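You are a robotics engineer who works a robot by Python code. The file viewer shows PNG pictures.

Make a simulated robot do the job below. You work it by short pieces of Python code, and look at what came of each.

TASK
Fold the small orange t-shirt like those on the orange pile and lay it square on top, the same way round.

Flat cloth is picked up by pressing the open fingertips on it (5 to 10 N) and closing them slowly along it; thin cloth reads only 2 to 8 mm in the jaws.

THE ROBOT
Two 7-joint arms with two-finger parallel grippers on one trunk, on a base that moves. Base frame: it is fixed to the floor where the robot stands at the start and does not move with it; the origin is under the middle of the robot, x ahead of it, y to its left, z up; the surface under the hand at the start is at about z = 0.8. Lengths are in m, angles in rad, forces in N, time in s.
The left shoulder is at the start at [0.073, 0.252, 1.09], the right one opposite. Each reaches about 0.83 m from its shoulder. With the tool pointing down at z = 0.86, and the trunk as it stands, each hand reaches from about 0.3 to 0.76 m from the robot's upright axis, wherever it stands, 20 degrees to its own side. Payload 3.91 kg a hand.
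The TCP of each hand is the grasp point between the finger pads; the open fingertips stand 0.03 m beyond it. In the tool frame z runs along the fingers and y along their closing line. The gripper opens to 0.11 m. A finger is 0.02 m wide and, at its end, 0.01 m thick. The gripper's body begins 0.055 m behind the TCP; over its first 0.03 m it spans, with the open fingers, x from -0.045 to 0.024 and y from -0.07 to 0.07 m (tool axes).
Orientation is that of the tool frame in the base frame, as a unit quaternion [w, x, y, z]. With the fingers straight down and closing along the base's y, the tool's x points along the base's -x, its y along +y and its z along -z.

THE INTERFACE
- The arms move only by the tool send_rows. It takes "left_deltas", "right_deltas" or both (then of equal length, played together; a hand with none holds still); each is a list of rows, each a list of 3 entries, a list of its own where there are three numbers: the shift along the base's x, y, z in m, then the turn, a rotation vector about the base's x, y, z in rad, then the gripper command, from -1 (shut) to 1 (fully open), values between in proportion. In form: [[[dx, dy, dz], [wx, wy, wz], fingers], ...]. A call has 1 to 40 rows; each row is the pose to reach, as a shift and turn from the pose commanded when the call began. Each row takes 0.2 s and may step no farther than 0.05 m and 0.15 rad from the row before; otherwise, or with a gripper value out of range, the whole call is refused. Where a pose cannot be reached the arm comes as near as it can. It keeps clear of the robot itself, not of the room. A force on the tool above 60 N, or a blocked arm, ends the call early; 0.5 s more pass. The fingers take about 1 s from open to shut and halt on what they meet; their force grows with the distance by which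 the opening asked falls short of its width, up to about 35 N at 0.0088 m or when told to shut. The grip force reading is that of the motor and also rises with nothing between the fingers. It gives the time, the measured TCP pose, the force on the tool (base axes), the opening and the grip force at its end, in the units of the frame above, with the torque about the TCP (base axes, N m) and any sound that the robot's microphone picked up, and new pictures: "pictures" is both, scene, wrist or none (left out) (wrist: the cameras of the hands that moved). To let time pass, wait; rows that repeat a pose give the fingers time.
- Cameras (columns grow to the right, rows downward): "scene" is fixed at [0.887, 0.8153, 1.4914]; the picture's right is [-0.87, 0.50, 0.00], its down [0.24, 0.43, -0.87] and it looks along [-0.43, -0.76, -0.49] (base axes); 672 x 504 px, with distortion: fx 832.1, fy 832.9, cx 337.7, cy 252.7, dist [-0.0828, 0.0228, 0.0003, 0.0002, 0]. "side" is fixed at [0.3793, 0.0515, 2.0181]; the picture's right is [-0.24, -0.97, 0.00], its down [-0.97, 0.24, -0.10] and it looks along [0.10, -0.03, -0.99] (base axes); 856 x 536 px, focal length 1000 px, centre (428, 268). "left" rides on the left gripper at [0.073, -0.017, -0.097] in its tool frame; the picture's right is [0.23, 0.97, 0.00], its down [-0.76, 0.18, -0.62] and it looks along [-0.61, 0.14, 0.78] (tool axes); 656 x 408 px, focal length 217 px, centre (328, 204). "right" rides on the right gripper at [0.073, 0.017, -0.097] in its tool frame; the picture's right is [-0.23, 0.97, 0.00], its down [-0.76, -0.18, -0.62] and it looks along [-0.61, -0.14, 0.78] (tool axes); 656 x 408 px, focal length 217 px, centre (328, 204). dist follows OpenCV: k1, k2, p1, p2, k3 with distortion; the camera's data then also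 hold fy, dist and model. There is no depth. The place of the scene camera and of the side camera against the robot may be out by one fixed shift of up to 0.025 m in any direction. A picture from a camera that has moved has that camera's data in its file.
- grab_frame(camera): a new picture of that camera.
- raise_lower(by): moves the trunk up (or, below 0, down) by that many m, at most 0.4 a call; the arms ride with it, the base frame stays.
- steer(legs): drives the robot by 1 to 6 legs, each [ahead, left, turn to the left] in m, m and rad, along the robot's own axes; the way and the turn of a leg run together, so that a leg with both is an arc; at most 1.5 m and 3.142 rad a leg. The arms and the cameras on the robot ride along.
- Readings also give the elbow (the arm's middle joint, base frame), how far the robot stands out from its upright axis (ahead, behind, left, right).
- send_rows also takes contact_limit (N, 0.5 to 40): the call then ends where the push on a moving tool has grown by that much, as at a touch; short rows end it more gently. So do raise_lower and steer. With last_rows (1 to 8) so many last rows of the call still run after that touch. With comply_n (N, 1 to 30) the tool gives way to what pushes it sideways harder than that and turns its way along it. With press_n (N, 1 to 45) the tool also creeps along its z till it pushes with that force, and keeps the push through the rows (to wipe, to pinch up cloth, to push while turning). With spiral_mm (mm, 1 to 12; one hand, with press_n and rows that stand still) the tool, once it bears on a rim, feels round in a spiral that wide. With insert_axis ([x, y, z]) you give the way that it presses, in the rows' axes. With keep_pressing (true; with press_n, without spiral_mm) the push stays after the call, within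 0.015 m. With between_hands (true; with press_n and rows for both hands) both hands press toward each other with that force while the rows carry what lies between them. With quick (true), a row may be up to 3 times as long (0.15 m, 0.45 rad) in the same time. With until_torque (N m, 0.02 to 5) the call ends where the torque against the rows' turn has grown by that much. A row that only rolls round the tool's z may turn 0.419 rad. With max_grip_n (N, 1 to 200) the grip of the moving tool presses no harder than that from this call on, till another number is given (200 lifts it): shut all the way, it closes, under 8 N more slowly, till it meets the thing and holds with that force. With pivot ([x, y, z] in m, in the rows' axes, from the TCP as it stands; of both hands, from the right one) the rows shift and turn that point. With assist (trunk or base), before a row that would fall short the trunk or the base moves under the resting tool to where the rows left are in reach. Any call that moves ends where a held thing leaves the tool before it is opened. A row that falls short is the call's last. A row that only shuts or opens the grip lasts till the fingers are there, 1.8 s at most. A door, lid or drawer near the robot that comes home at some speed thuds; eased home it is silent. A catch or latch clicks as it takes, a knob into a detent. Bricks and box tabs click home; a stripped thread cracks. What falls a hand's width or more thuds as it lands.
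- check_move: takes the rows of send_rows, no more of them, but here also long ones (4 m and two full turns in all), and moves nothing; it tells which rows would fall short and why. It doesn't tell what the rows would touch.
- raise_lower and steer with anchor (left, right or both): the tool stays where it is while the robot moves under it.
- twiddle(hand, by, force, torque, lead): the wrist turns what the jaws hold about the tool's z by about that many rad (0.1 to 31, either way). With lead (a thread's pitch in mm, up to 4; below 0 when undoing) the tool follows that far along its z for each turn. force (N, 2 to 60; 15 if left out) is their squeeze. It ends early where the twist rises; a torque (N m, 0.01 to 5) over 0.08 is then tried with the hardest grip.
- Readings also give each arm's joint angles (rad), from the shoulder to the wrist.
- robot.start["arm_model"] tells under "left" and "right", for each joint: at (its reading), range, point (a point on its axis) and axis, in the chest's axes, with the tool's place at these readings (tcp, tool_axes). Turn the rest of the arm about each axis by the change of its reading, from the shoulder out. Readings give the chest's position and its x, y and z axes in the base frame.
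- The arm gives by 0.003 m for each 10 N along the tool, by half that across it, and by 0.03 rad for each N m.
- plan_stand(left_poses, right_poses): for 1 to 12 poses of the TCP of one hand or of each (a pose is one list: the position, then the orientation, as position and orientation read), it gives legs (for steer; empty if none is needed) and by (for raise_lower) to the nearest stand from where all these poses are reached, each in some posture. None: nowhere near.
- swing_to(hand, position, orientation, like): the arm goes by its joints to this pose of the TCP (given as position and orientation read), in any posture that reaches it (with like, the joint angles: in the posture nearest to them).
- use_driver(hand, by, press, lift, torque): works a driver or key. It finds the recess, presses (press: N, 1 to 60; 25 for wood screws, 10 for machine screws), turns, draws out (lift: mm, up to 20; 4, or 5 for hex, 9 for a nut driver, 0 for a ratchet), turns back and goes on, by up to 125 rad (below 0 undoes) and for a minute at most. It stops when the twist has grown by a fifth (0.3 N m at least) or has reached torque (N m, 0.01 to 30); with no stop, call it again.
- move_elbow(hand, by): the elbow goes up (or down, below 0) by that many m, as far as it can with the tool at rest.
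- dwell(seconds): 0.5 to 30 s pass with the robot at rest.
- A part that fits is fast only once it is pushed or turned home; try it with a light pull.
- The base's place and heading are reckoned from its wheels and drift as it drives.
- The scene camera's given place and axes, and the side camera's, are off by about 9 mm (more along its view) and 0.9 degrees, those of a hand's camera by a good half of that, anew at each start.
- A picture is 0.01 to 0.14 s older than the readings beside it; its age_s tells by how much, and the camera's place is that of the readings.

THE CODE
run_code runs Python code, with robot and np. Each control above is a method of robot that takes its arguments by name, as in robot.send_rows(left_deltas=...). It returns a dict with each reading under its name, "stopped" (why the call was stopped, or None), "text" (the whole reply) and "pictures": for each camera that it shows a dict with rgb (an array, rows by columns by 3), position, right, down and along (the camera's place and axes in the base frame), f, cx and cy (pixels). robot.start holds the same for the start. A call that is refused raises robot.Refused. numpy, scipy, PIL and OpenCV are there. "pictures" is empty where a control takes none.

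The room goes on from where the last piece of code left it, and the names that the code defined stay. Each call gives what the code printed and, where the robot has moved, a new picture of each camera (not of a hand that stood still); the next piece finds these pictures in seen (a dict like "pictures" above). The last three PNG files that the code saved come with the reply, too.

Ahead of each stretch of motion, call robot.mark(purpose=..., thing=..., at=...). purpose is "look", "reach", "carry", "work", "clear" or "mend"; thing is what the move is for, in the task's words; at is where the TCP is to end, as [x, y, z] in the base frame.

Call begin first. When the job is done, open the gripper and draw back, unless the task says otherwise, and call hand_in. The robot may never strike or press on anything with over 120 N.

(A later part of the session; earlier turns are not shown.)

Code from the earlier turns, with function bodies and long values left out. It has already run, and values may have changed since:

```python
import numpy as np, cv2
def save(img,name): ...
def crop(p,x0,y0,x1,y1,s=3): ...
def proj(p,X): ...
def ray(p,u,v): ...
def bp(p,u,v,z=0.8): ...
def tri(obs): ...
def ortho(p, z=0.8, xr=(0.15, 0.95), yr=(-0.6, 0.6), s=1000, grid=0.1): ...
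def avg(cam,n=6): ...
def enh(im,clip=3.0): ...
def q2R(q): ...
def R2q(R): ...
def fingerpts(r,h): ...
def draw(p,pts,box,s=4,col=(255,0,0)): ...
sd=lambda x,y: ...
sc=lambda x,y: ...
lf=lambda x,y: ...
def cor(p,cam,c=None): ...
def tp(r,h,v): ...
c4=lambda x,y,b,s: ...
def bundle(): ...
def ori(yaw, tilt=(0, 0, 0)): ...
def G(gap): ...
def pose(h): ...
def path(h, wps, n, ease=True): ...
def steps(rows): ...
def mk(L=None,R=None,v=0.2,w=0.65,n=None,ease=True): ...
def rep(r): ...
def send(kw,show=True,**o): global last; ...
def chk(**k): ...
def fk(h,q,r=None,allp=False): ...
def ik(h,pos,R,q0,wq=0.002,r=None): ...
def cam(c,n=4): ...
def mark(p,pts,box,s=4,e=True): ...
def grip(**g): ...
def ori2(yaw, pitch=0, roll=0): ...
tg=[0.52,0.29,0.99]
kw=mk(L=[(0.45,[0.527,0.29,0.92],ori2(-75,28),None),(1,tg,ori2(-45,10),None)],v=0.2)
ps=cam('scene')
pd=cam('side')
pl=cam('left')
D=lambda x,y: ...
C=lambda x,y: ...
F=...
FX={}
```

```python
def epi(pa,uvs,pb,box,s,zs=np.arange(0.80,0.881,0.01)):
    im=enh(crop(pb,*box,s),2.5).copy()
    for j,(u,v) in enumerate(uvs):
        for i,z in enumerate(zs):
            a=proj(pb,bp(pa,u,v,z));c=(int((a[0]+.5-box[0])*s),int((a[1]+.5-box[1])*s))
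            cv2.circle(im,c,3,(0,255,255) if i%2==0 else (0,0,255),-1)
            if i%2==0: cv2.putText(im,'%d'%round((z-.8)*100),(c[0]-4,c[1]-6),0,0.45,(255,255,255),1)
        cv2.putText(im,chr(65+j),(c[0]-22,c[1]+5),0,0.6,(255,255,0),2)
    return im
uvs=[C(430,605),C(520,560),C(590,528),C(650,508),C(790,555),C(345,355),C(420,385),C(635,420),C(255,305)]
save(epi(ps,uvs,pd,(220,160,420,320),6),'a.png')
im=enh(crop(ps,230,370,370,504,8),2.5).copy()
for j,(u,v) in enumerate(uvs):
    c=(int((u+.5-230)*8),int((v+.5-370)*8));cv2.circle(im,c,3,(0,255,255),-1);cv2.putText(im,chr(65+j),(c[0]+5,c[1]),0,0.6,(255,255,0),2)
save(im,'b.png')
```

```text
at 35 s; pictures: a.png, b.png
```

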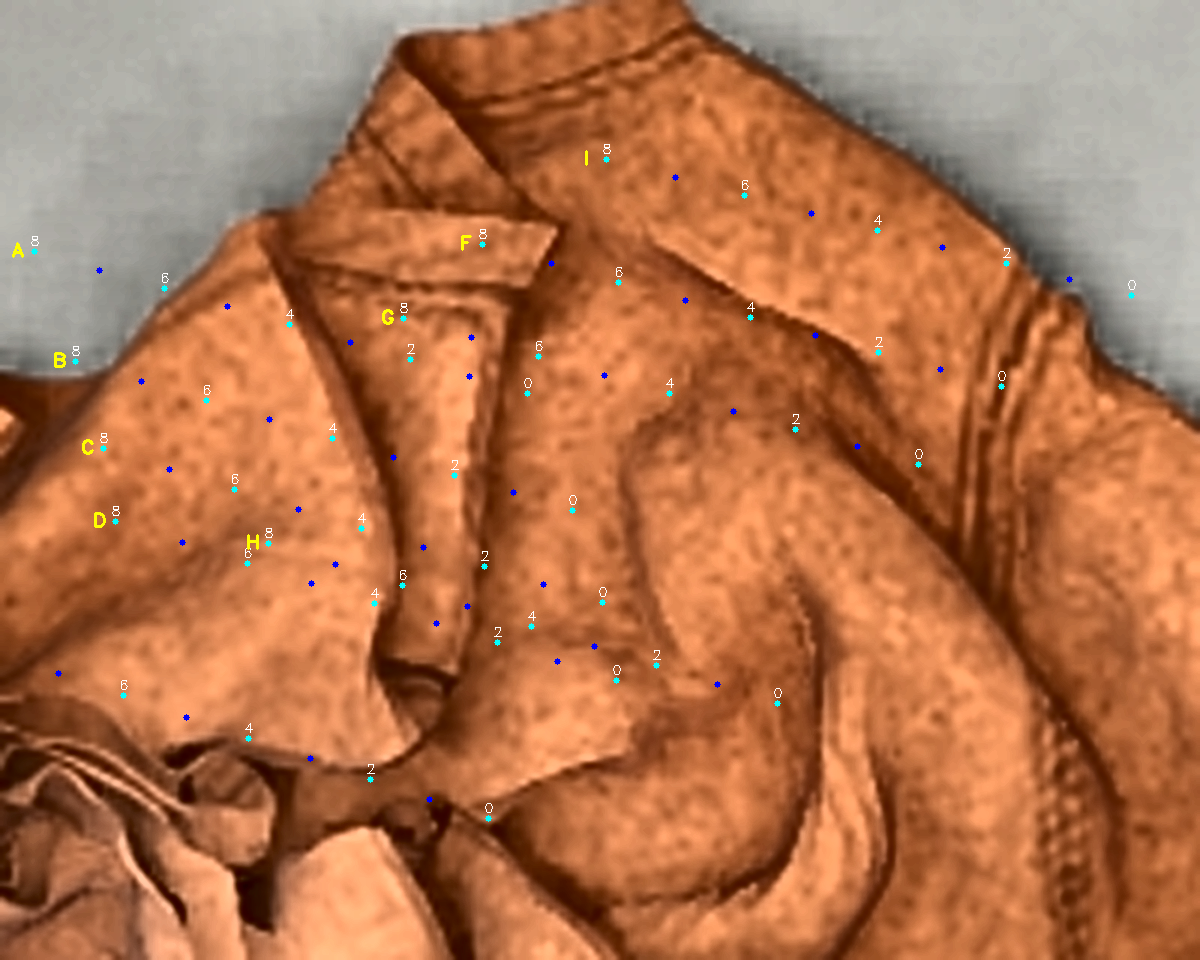

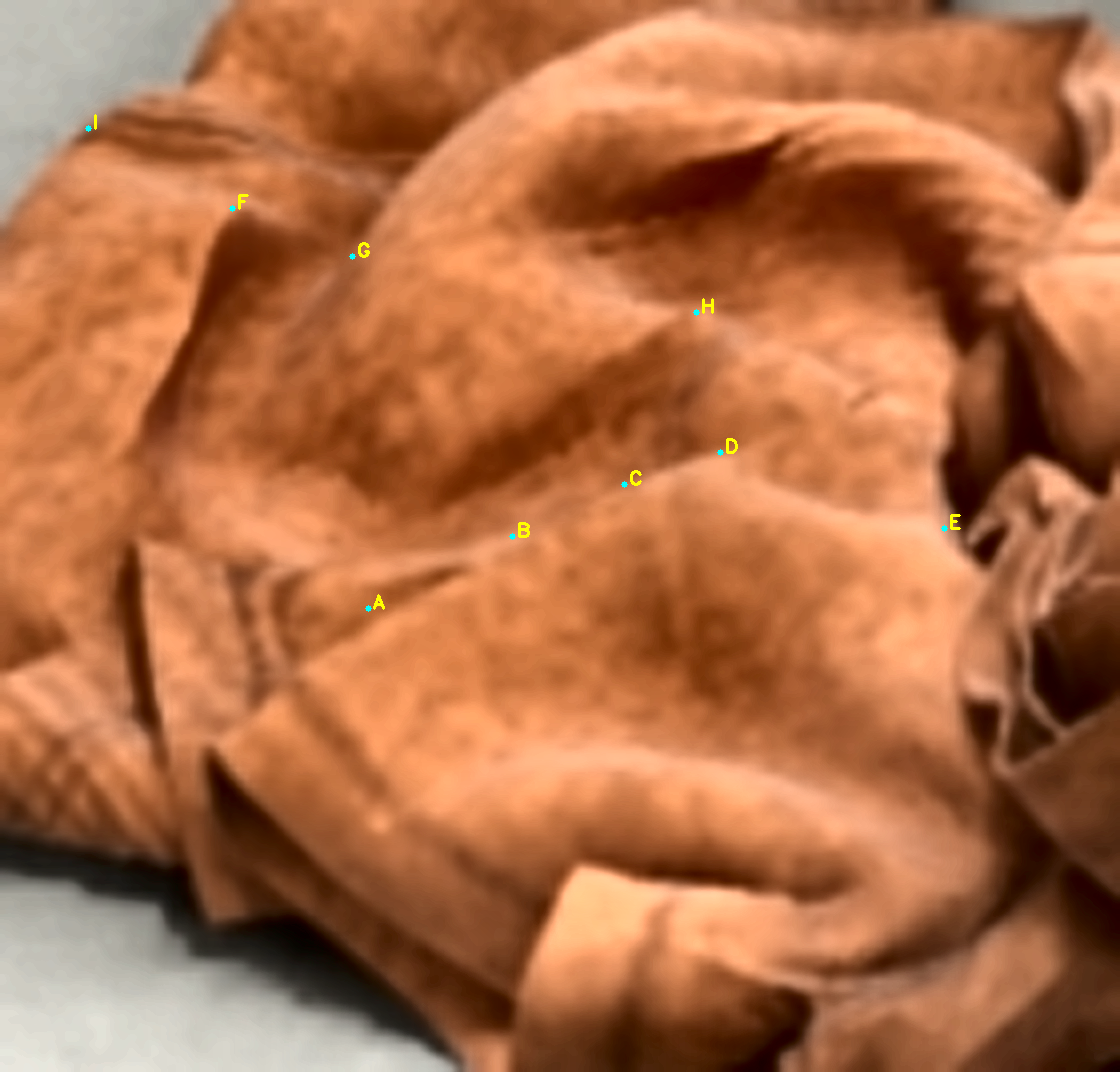

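```python
def PS(p,R): return list(map(float,p))+list(map(float,R2q(R)))
def stand(L=None,R=None):
    kw={}
    if L: kw['left_poses']=[PS(*x) for x in L]
    if R: kw['right_poses']=[PS(*x) for x in R]
    r=robot.plan_stand(**kw); print(r['text'][:400] if r else r); return r
stand(L=[([0.67,-0.07,0.84],ori(0))])
stand(L=[([0.67,-0.07,0.84],ori2(0,20))])
stand(L=[([0.71,0.25,1.25],ori2(0,20))],R=[([0.41,0.29,1.25],ori2(0,0))])
stand(L=[([0.70,0.15,1.25],ori2(0,20))],R=[([0.40,0.19,1.25],ori2(0,0))])
stand(R=[([0.76,0.02,0.83],ori(-90))],L=[([0.72,0.29,0.83],ori(-90))])
stand(R=[([0.72,0.02,0.83],ori(-90))],L=[([0.72,0.29,0.83],ori(-90))])
stand(R=[([0.31,0.08,0.83],ori(-90))],L=[([0.42,0.33,0.83],ori(-90))])
```

```text
legs: [[0.15, -0.075, 0.0]]
by: 0.0
legs: [[0.15, 0.0, 0.0]]
by: 0.0
legs: [[0.15, 0.075, 0.0], [0.0, 0.0, 0.262]]
by: 0.1
legs: [[0.075, 0.225, 0.0], [0.0, 0.0, -0.524]]
by: 0.1
legs: [[0.225, 0.075, 0.0]]
by: 0.0
legs: [[0.225, 0.0, 0.0]]
by: 0.0
legs: []
by: 0.0
at 35 s; pictures: scene, side
```

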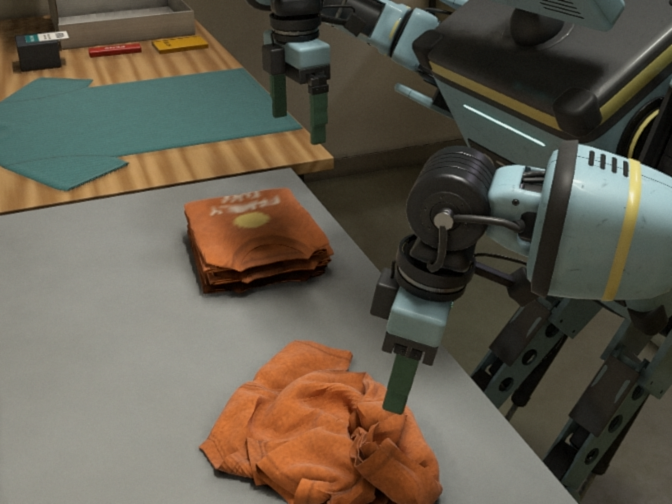

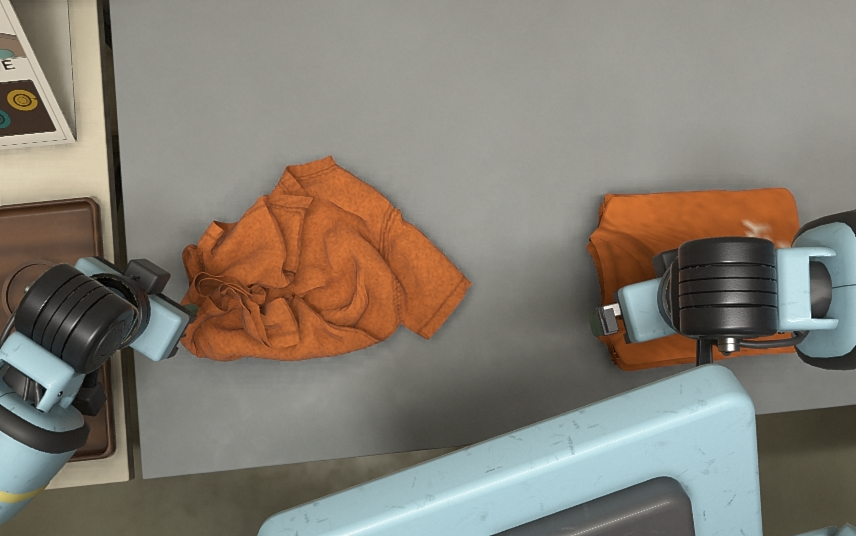

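```python
E=[bp(ps,*uvs[i],z) for i,z in((0,.836),(1,.837),(2,.837),(3,.839))];print(np.round(E,3))
tg=[0.566,0.178,0.90]
robot.mark(purpose='reach',thing='small orange t-shirt (left shoulder)',at=[0.566,0.178,0.852])
kw=chk(L=[(0.6,[0.555,0.20,0.945],ori(-15),G(.05)),(1,tg,ori(0),G(.05))],v=0.15)
r=send(kw)
pl=cam('left');ps=cam('scene')
T=E+[tp(r,'left',[0,s*.025,0.078]) for s in(-1,1)]+[FX['colL'],FX['slvLtip']]
save(mark(pl,T,(180,30,460,250),4),'a.png')
save(mark(ps,np.vstack([T,fingerpts(r,'left')]),(200,330,420,504),5),'b.png')
```

```text
[[0.613 0.18  0.836]
 [0.589 0.177 0.837]
 [0.571 0.176 0.837]
 [0.556 0.178 0.839]]
9 rows: every row is in reach
t 37.7 stopped None
left [0.5664 0.1773 0.9   ] F [0.0, 0.1, 0.0] gap 0.048 gf 0.0 q [2.295, 0.565, -1.854, 1.55, 1.738, -1.4, 0.944]
right [ 0.3932 -0.1839  1.0809] F [-0.2, -0.1, 0.1] gap 0.11 gf 0.0 q [2.616, 0.801, -1.569, 2.091, -1.08, 1.71, -1.815]
["left joints allow a turn about the tool's z of: [3.84, -2.094]"]
at 38 s; pictures: scene, left, side, a.png, b.png
```

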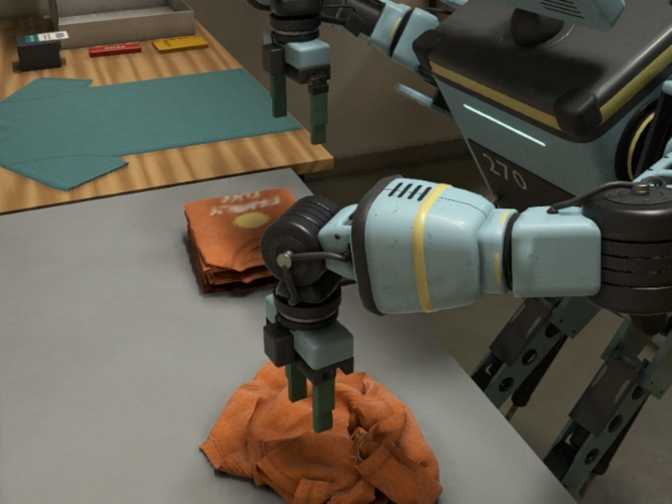

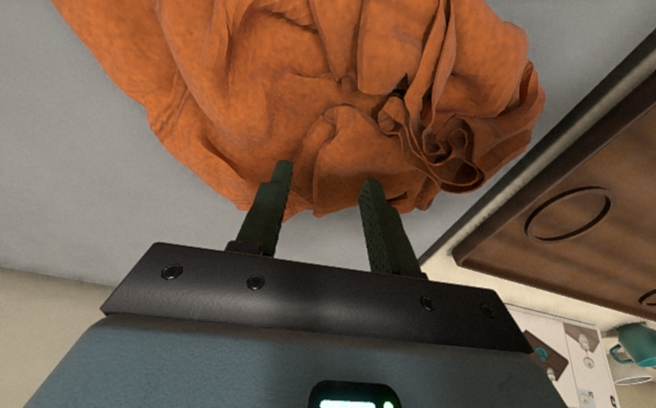

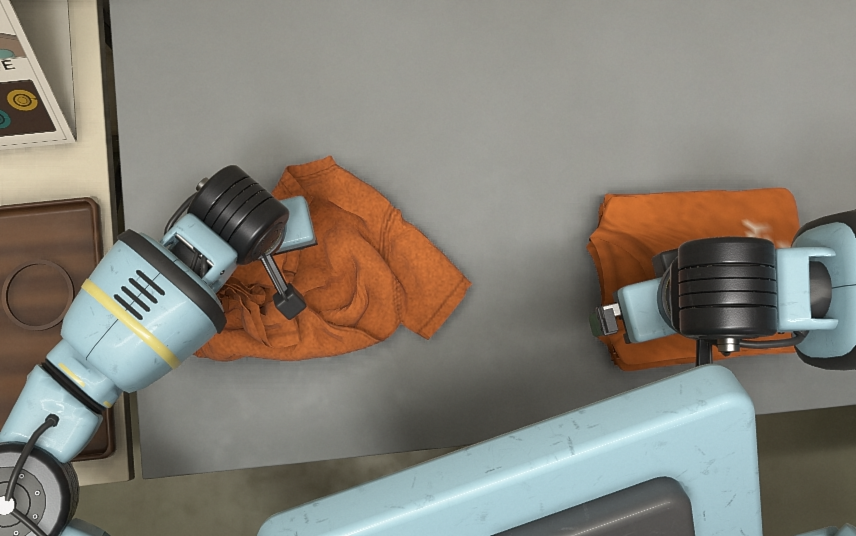

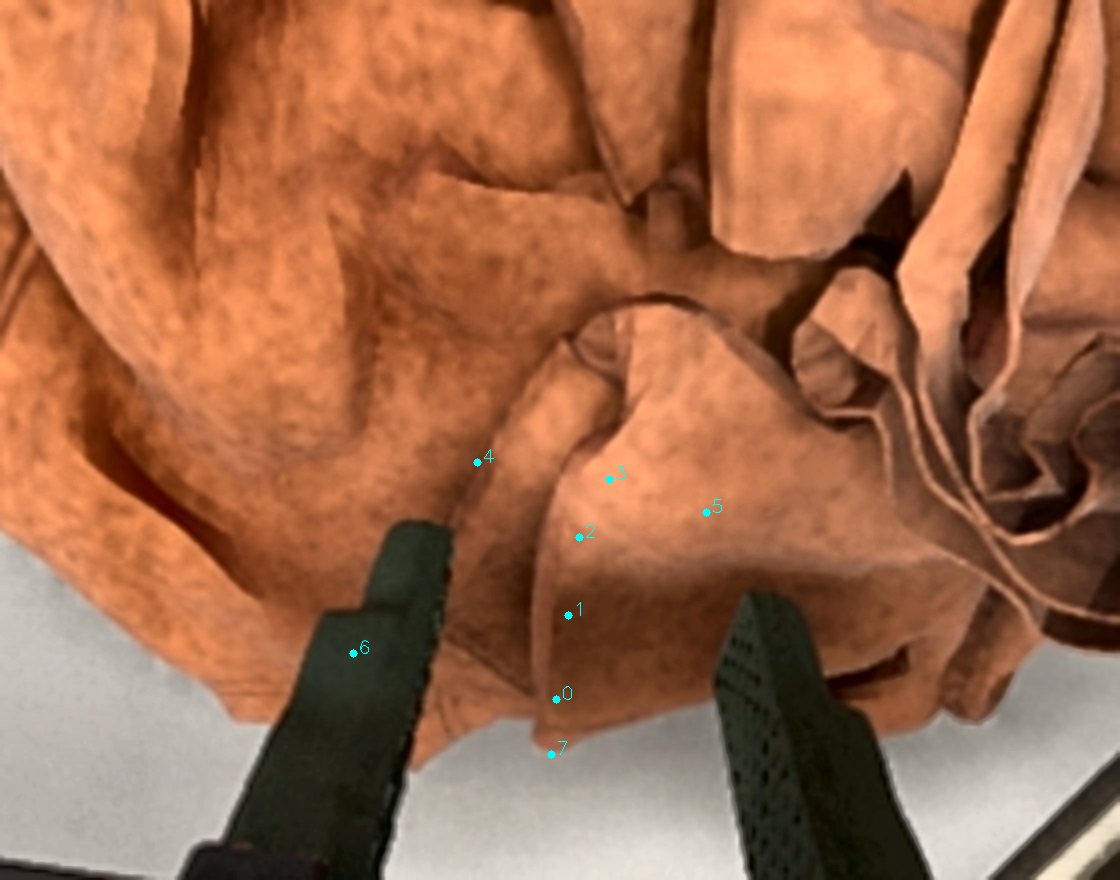

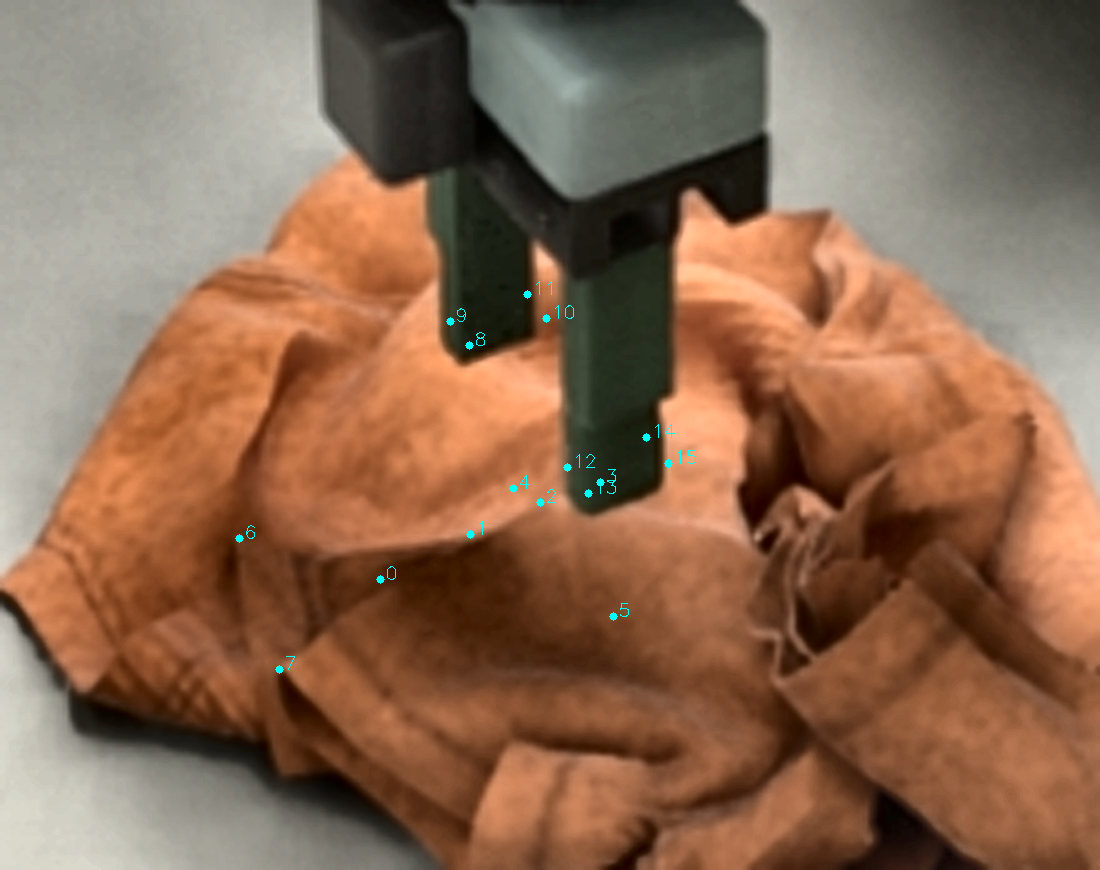

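```python
c=[0.561,0.176,0.852]
r=send(mk(L=[(1,c,None,None)],v=0.1),show=False)
r=send({'left_deltas':[[[0,0,0],[0,0,0],G(.025)],[[0,0,0],[0,0,0],-1]]})
pl=cam('left',2);save(enh(crop(pl,180,30,460,250,4),2),'a.png')
tg=[0.60,0.245,0.90]
robot.mark(purpose='work',thing='small orange t-shirt (draw the left shoulder out)',at=tg)
r=send(mk(L=[(0.5,[0.572,0.195,0.89],ori(15),None),(1,tg,ori(50),None)],v=0.12))
```

```text
t 44.7 stopped None
left [0.5602 0.1761 0.8515] F [0.3, -0.2, 0.1] gap 0.0025 gf 12.8 q [2.227, 0.56, -1.904, 1.566, 1.682, -1.309, 0.969]
right [ 0.3931 -0.1838  1.0809] F [-0.2, 0.1, -0.1] gap 0.11 gf 0.1 q [2.613, 0.801, -1.571, 2.093, -1.082, 1.709, -1.815]
["left joints allow a turn about the tool's z of: [3.84, -2.094]"]
t 47.5 stopped None
left [0.6002 0.2456 0.9005] F [0.1, -0.1, 0.1] gap 0.0025 gf 11.4 q [2.302, 0.635, -1.895, 1.405, 1.768, -1.391, 1.609]
right [ 0.3931 -0.1837  1.081 ] F [-0.1, 0.0, 0.2] gap 0.11 gf 0.0 q [2.615, 0.801, -1.569, 2.093, -1.08, 1.709, -1.815]
["left joints allow a turn about the tool's z of: [4.538, -1.396]"]
at 48 s; pictures: scene, left, side, a.png
```

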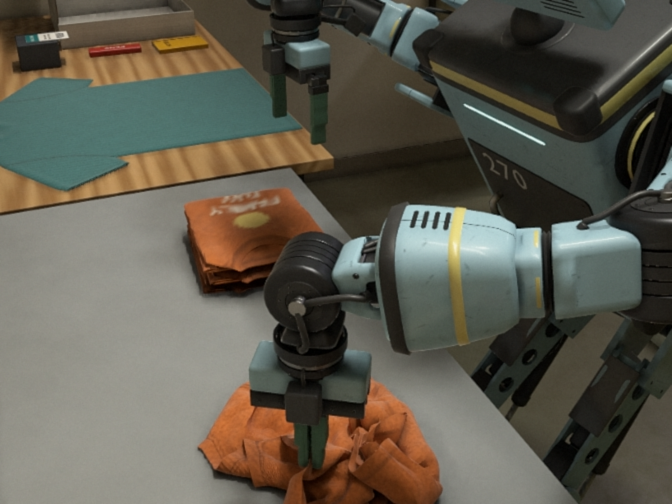

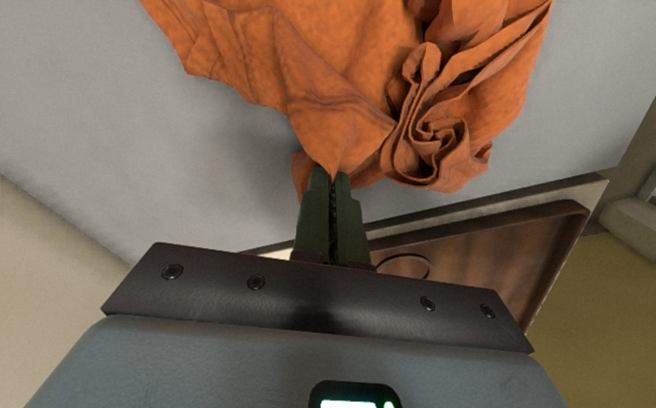

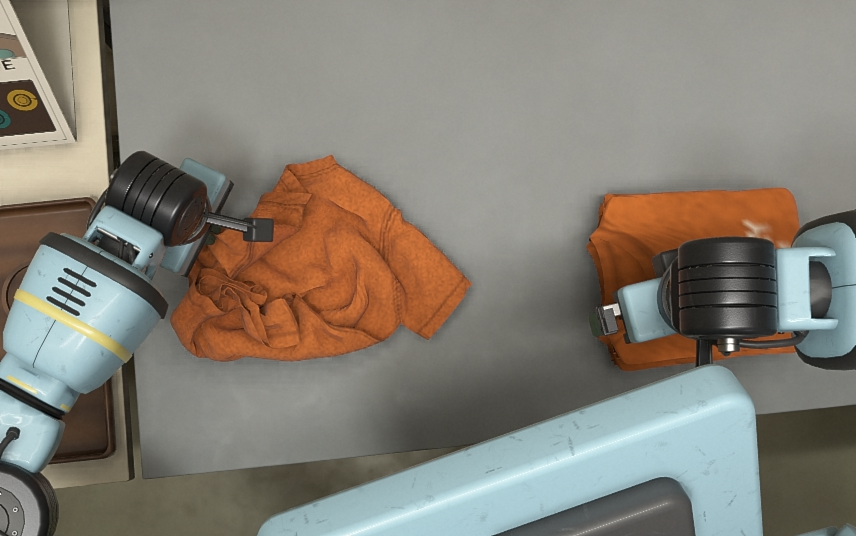

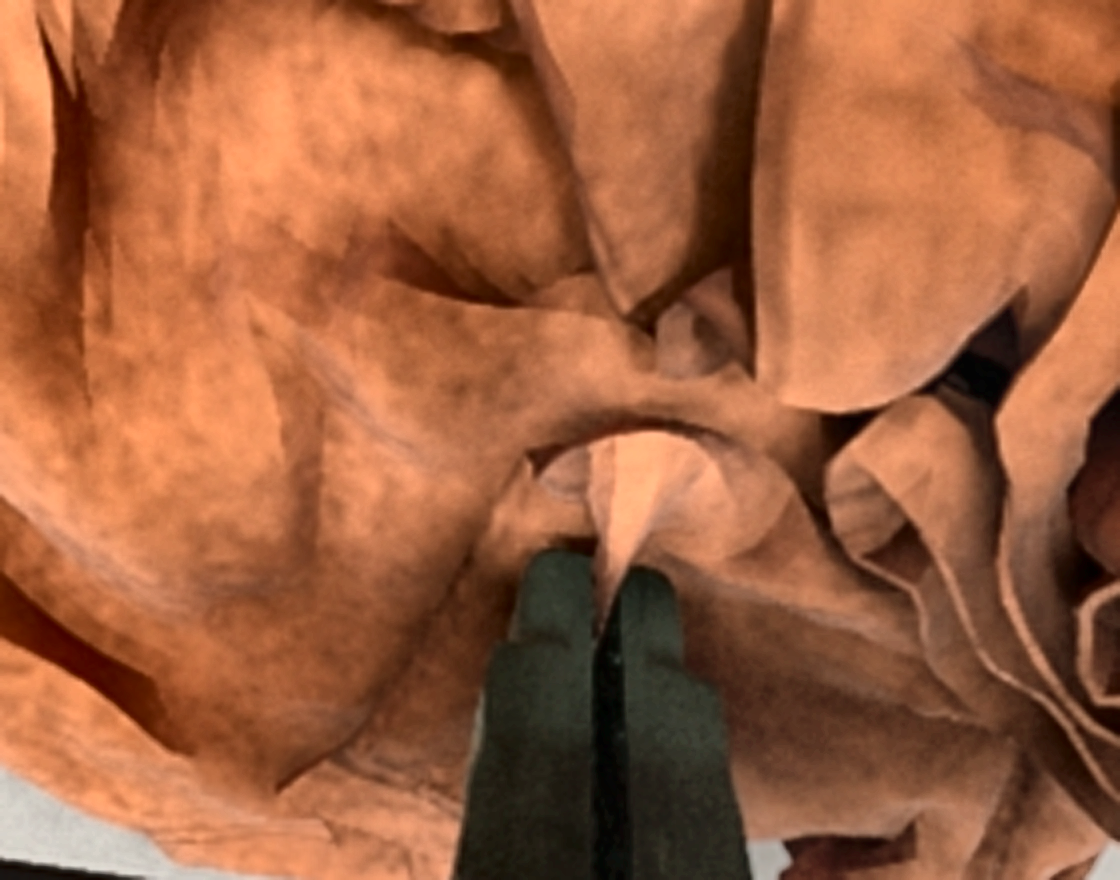

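```python
pd=cam('side')
e1=bp(pd,*D(800,188),.805);e2=bp(pd,*D(1020,392),.805);e0=bp(pd,*D(888,258),.81);print(e0,e1,e2)
t=(e2-e1)[:2];t/=np.linalg.norm(t);nrm=np.array([-t[1],t[0]]);print(t,nrm)
c=e0[:2]-0.010*nrm; yawR=np.degrees(np.arctan2(t[1],t[0]));print(c,yawR)
tg=[c[0],c[1],0.865]
kw=chk(R=[(0.55,[0.53,-0.05,0.99],ori(yawR*.6),G(.07)),(0.85,[c[0]-.004,c[1]-.006,0.90],ori(yawR*.95),G(.05)),(1,tg,ori(yawR),G(.05))],w=0.73)
```

```text
[0.59745242 0.03744608 0.81      ] [0.62586757 0.05860262 0.805     ] [0.54856358 0.00777071 0.805     ]
[-0.83554598 -0.54942053] [ 0.54942053 -0.83554598]
[0.59195821 0.04580154] -146.67273187661237
26 rows: every row is in reach
at 48 s; pictures: scene, side
```

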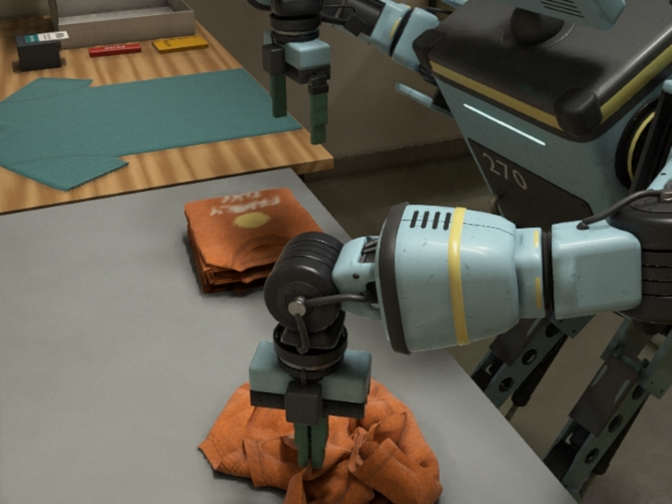

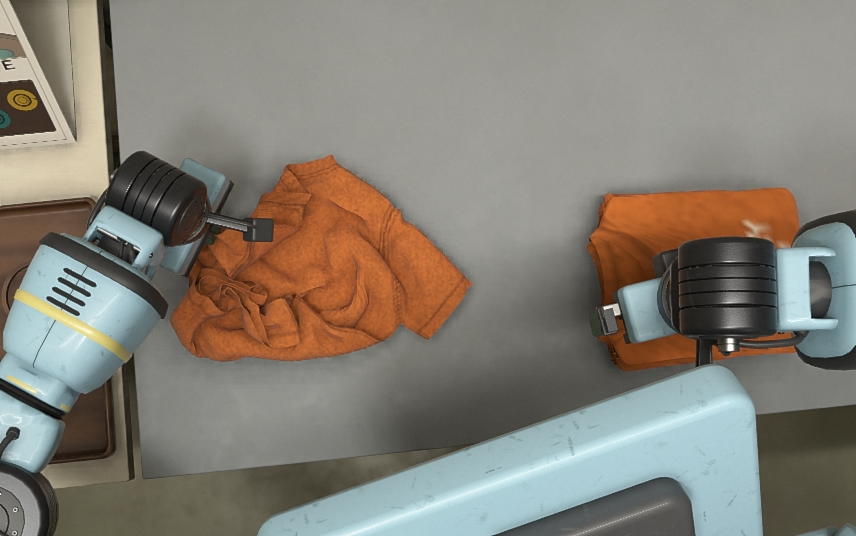

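```python
c=e0[:2]-0.007*nrm;tg=[c[0],c[1],0.862]
robot.mark(purpose='reach',thing='small orange t-shirt (right shoulder)',at=[c[0],c[1],0.828])
kw=mk(R=[(0.55,[0.53,-0.05,0.99],ori(yawR*.6),G(.07)),(0.85,[c[0]-.004,c[1]-.006,0.90],ori(yawR*.95),G(.045)),(1,tg,ori(yawR),G(.045))],w=0.73)
r=send(kw)
pr=cam('right');ps=cam('scene');pd=cam('side')
T=[e0,e1,e2]+[tp(r,'right',[0,s*.0225,0.065]) for s in(-1,1)]
save(mark(pr,T,(180,30,460,250),4),'a.png')
save(mark(ps,np.vstack([T,fingerpts(r,'right')]),(160,300,380,480),5),'b.png')
```

```text
t 53.3 stopped None
left [0.6002 0.2452 0.9004] F [0.0, 0.1, -0.3] gap 0.0025 gf 11.6 q [2.318, 0.63, -1.92, 1.407, 1.784, -1.379, 1.606]
right [0.5937 0.0431 0.8614] F [0.0, -0.1, 0.0] gap 0.0442 gf 0.0 q [2.238, -0.12, -2.009, 0.918, -1.176, 1.302, 0.368]
["right joints allow a turn about the tool's z of: [2.618, -3.316]"]
at 53 s; pictures: scene, right, side, a.png, b.png
```

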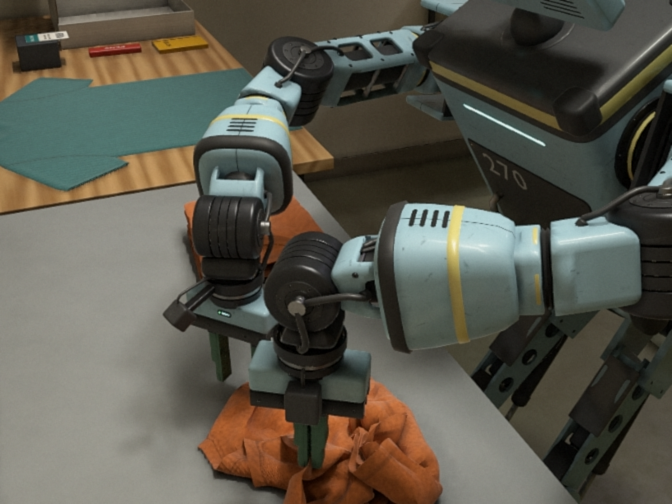

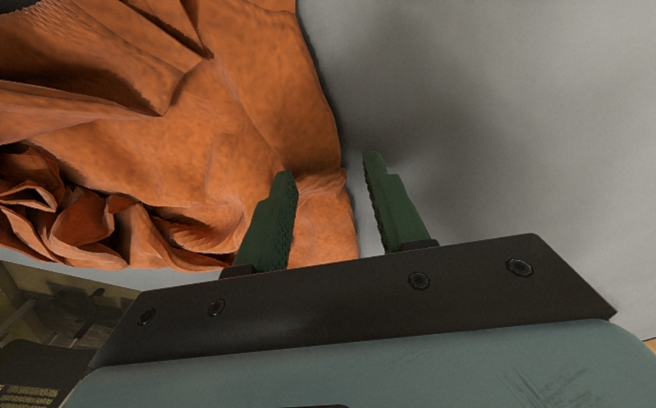

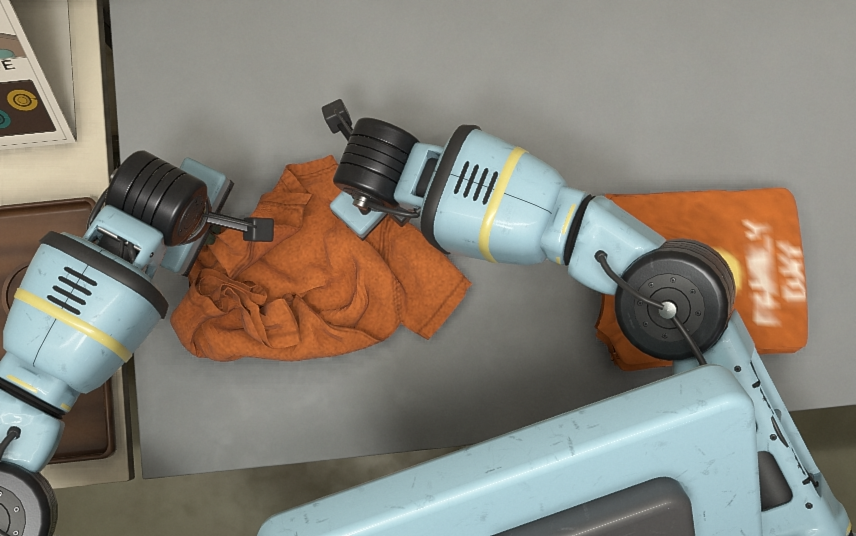

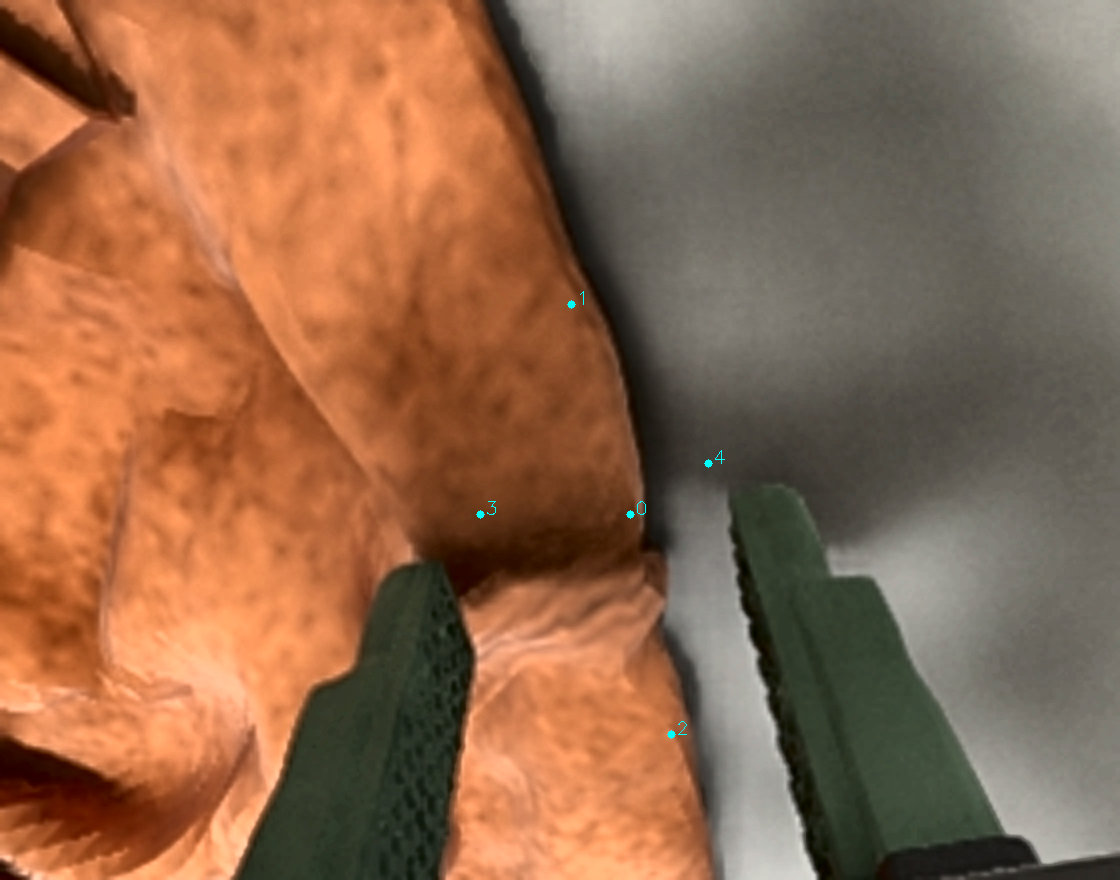

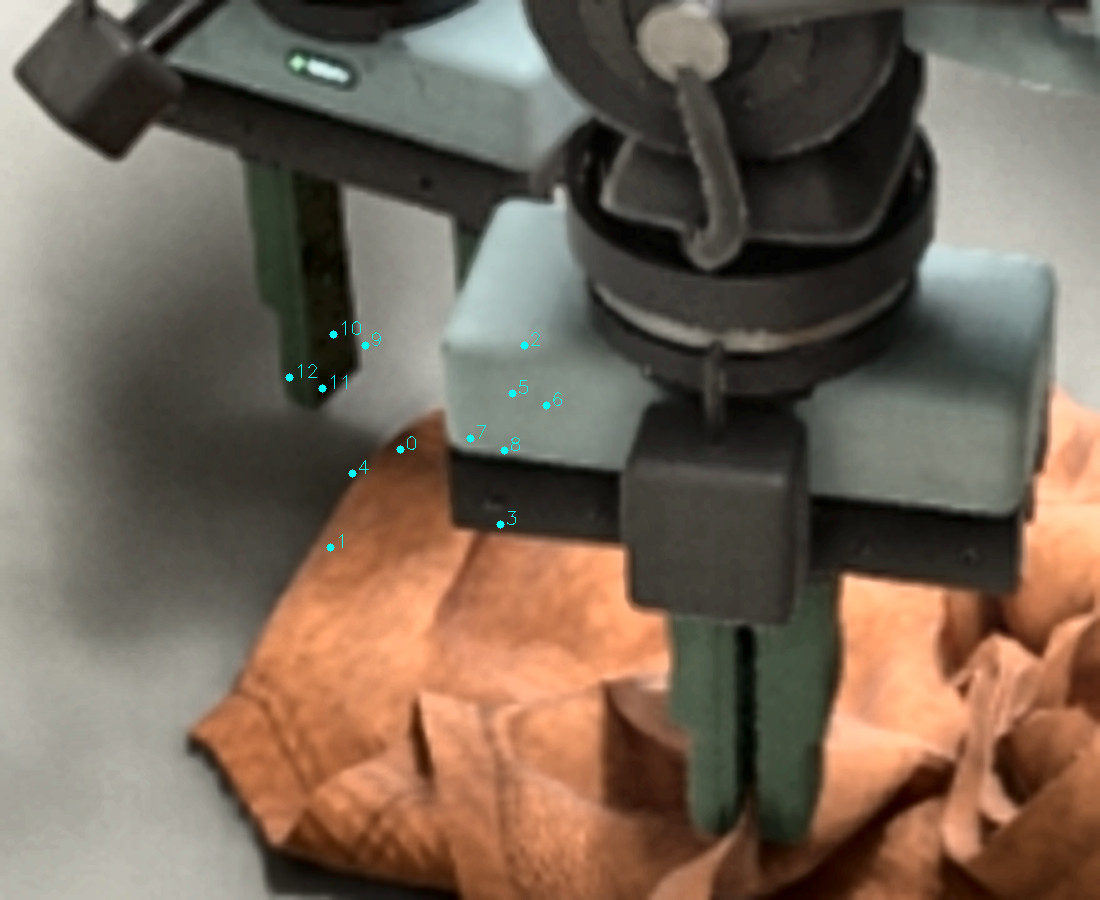

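```python
p=pose('right')[0];c3=[p[0]-.004,p[1]-.003,0.818]
r=send(mk(R=[(1,c3,None,None)],v=0.04,ease=False),contact_limit=4)
```

```text
t 55.4 stopped stopped in row 6 (right hand): the force on the tool changed by as much as was asked; the commanded pose now lies on the row's line, as far along as the tool got
left [0.6    0.2451 0.9005] F [0.2, 0.0, -0.2] gap 0.0025 gf 11.8 q [2.318, 0.63, -1.92, 1.407, 1.784, -1.379, 1.606]
right [0.591  0.0413 0.8323] F [0.2, 0.0, 1.9] gap 0.0442 gf 0.1 q [2.19, -0.119, -2.028, 0.923, -1.201, 1.26, 0.384]
["right joints allow a turn about the tool's z of: [2.618, -3.316]", "stopped in row 6 (right hand): the force on the tool changed by as much as was asked; the commanded pose now lies on the row's line, as far along as the tool got"]
at 55 s; pictures: scene, right, side
```

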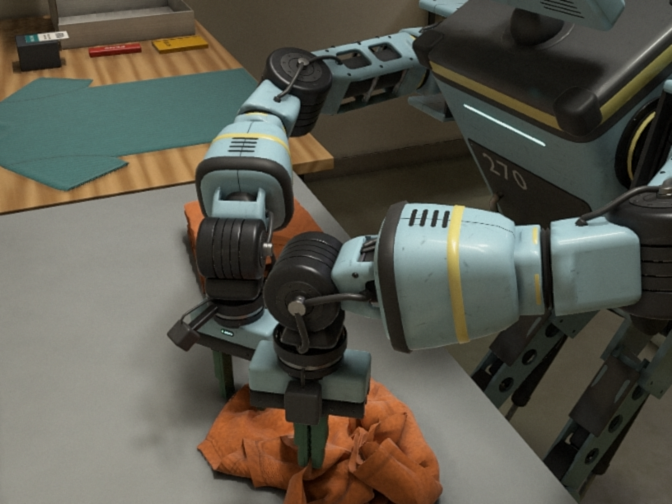

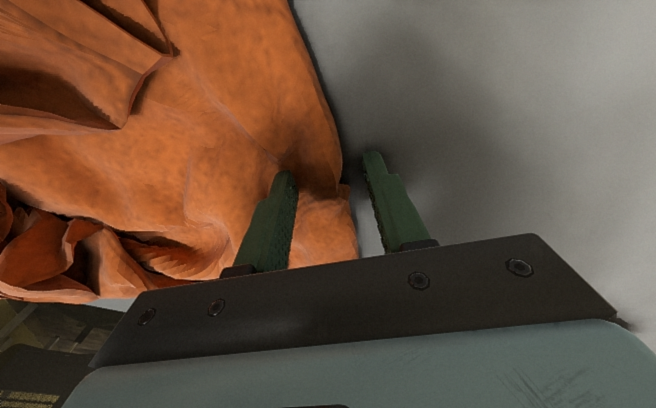

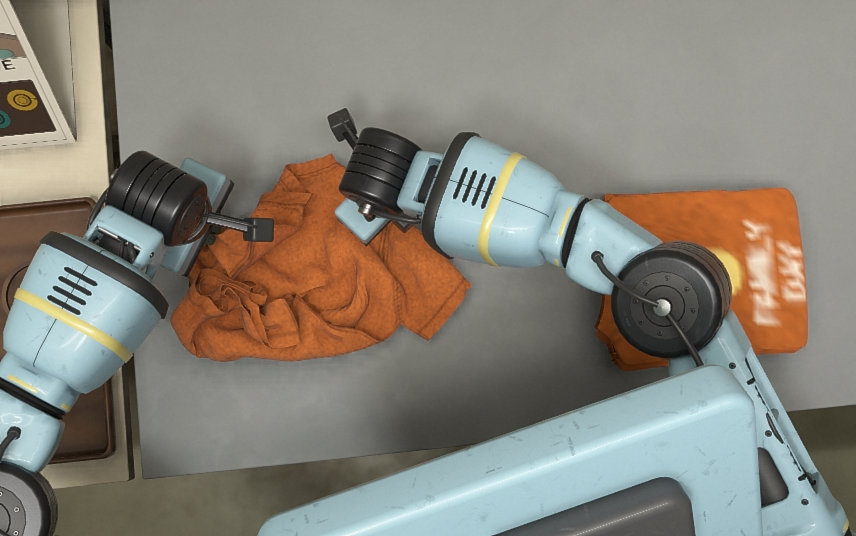

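```python
Z=[0,0,0]
r=send({'right_deltas':[[Z,Z,G(.044)],[Z,Z,G(.022)],[Z,Z,-1]]},press_n=5)
pr=cam('right',2);save(enh(crop(pr,180,30,460,250,4),2),'a.png')
```

```text
t 65.7 stopped None
left [0.5999 0.2452 0.9006] F [0.2, 0.1, -0.1] gap 0.0025 gf 11.7 q [2.318, 0.63, -1.92, 1.407, 1.784, -1.379, 1.606]
right [0.5909 0.0416 0.8322] F [-0.9, 0.7, 5.0] gap 0.0043 gf 4.2 q [2.19, -0.12, -2.028, 0.922, -1.204, 1.262, 0.384]
["right joints allow a turn about the tool's z of: [2.618, -3.316]"]
at 66 s; pictures: scene, right, side, a.png
```

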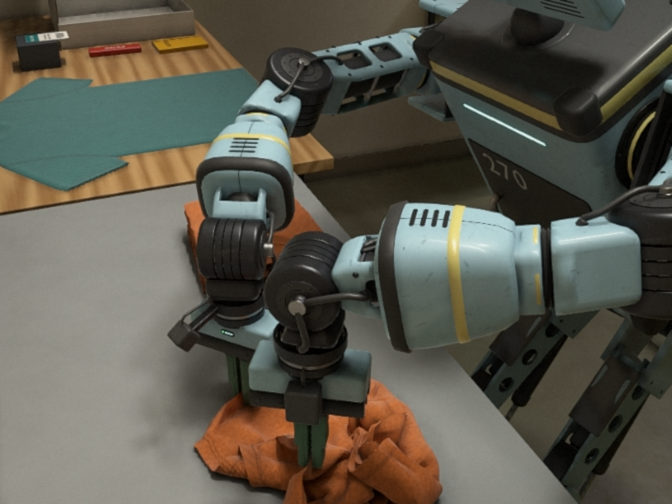

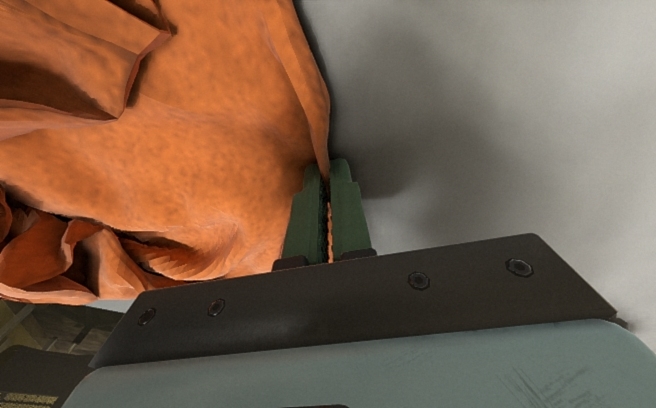

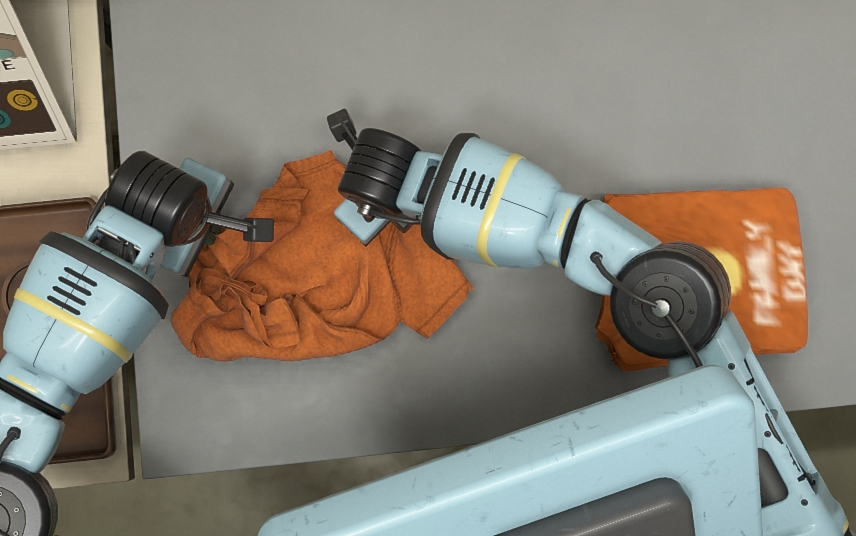

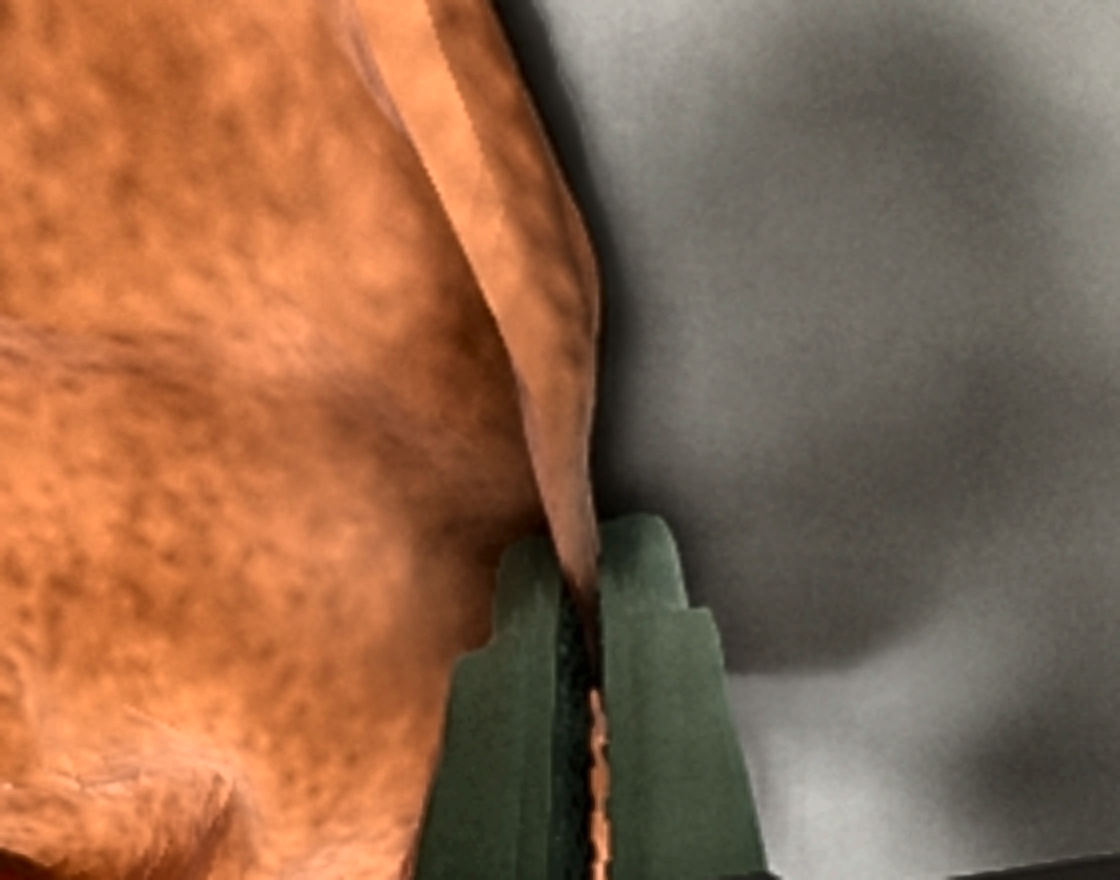

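```python
TL=[0.50,0.225,1.28];TR=[0.465,-0.06,1.29]
kw=chk(L=[(0.35,[0.57,0.245,1.01],ori(72,(0,-8,0)),None),(1,TL,ori(83,(0,-30,0)),None)],R=[(0.35,[0.55,0.0,0.99],ori(-118,(0,-8,0)),None),(1,TR,ori(-97,(0,-30,0)),None)],v=0.17)
```

```text
18 rows: right hand would fall short: row 15, 16, 17, 18 (row 15: the arm would meet the robot's body; short by 0.017 m and 0.035 rad; the last pose is in reach with the trunk moved by 0.1 m; with assist the robot looks for a place from which the rows are in reach)
at 66 s; pictures: scene, side
```

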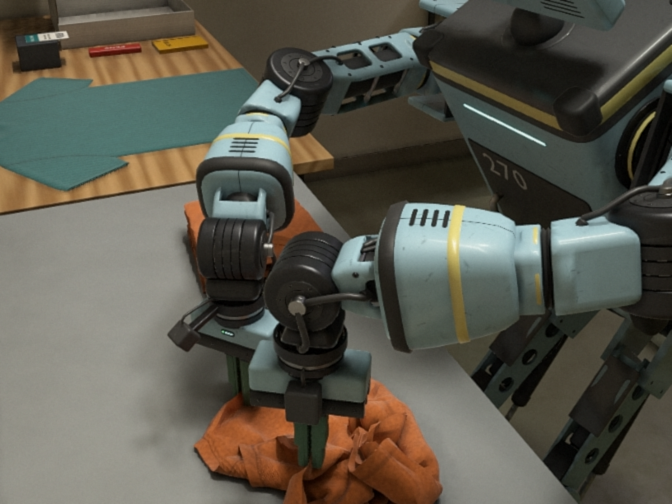

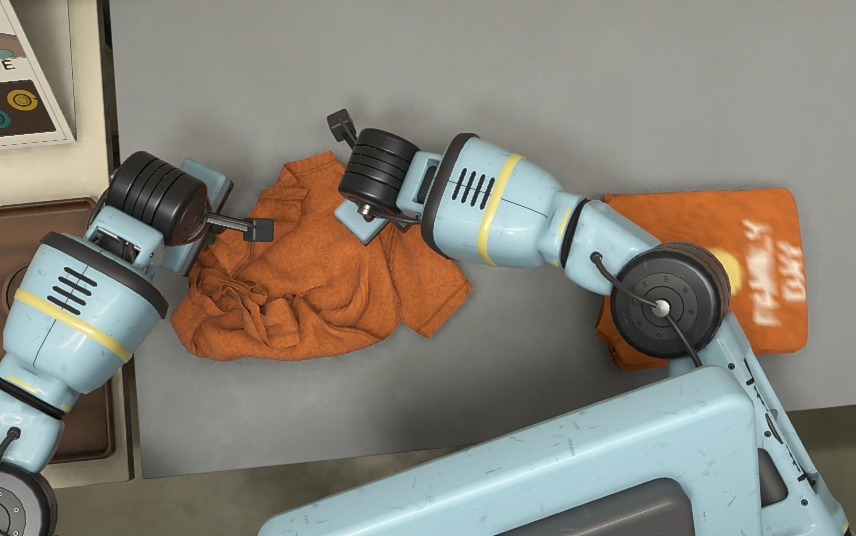

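```python
TL=[0.565,0.215,1.27];TR=[0.53,-0.075,1.28]
kw=mk(L=[(0.35,[0.585,0.245,1.01],ori(72,(0,-6,0)),None),(1,TL,ori(83,(0,-22,0)),None)],R=[(0.35,[0.565,0.0,0.99],ori(-118,(0,-6,0)),None),(1,TR,ori(-97,(0,-22,0)),None)],v=0.17)
t=robot.check_move(**kw)['text'];print(t)
if 'every row' in t:
    robot.mark(purpose='work',thing='small orange t-shirt (hang it open by the shoulders)',at=TL)
    r=send(kw)
```

```text
every row is in reach
t 69.8 stopped None
left [0.5653 0.2153 1.27  ] F [0.2, -0.3, -0.9] gap 0.0025 gf 11.7 q [2.852, 0.532, -1.658, 1.255, 1.845, -1.763, 2.183]
right [ 0.5294 -0.0753  1.278 ] F [0.1, 0.1, -0.9] gap 0.0043 gf 4.1 q [2.885, 0.262, -1.614, 1.223, -1.23, 1.756, -0.464]
["left joints allow a turn about the tool's z of: [5.061, -0.698]", "right joints allow a turn about the tool's z of: [3.491, -2.443]"]
at 70 s; pictures: scene, right, left, side
```

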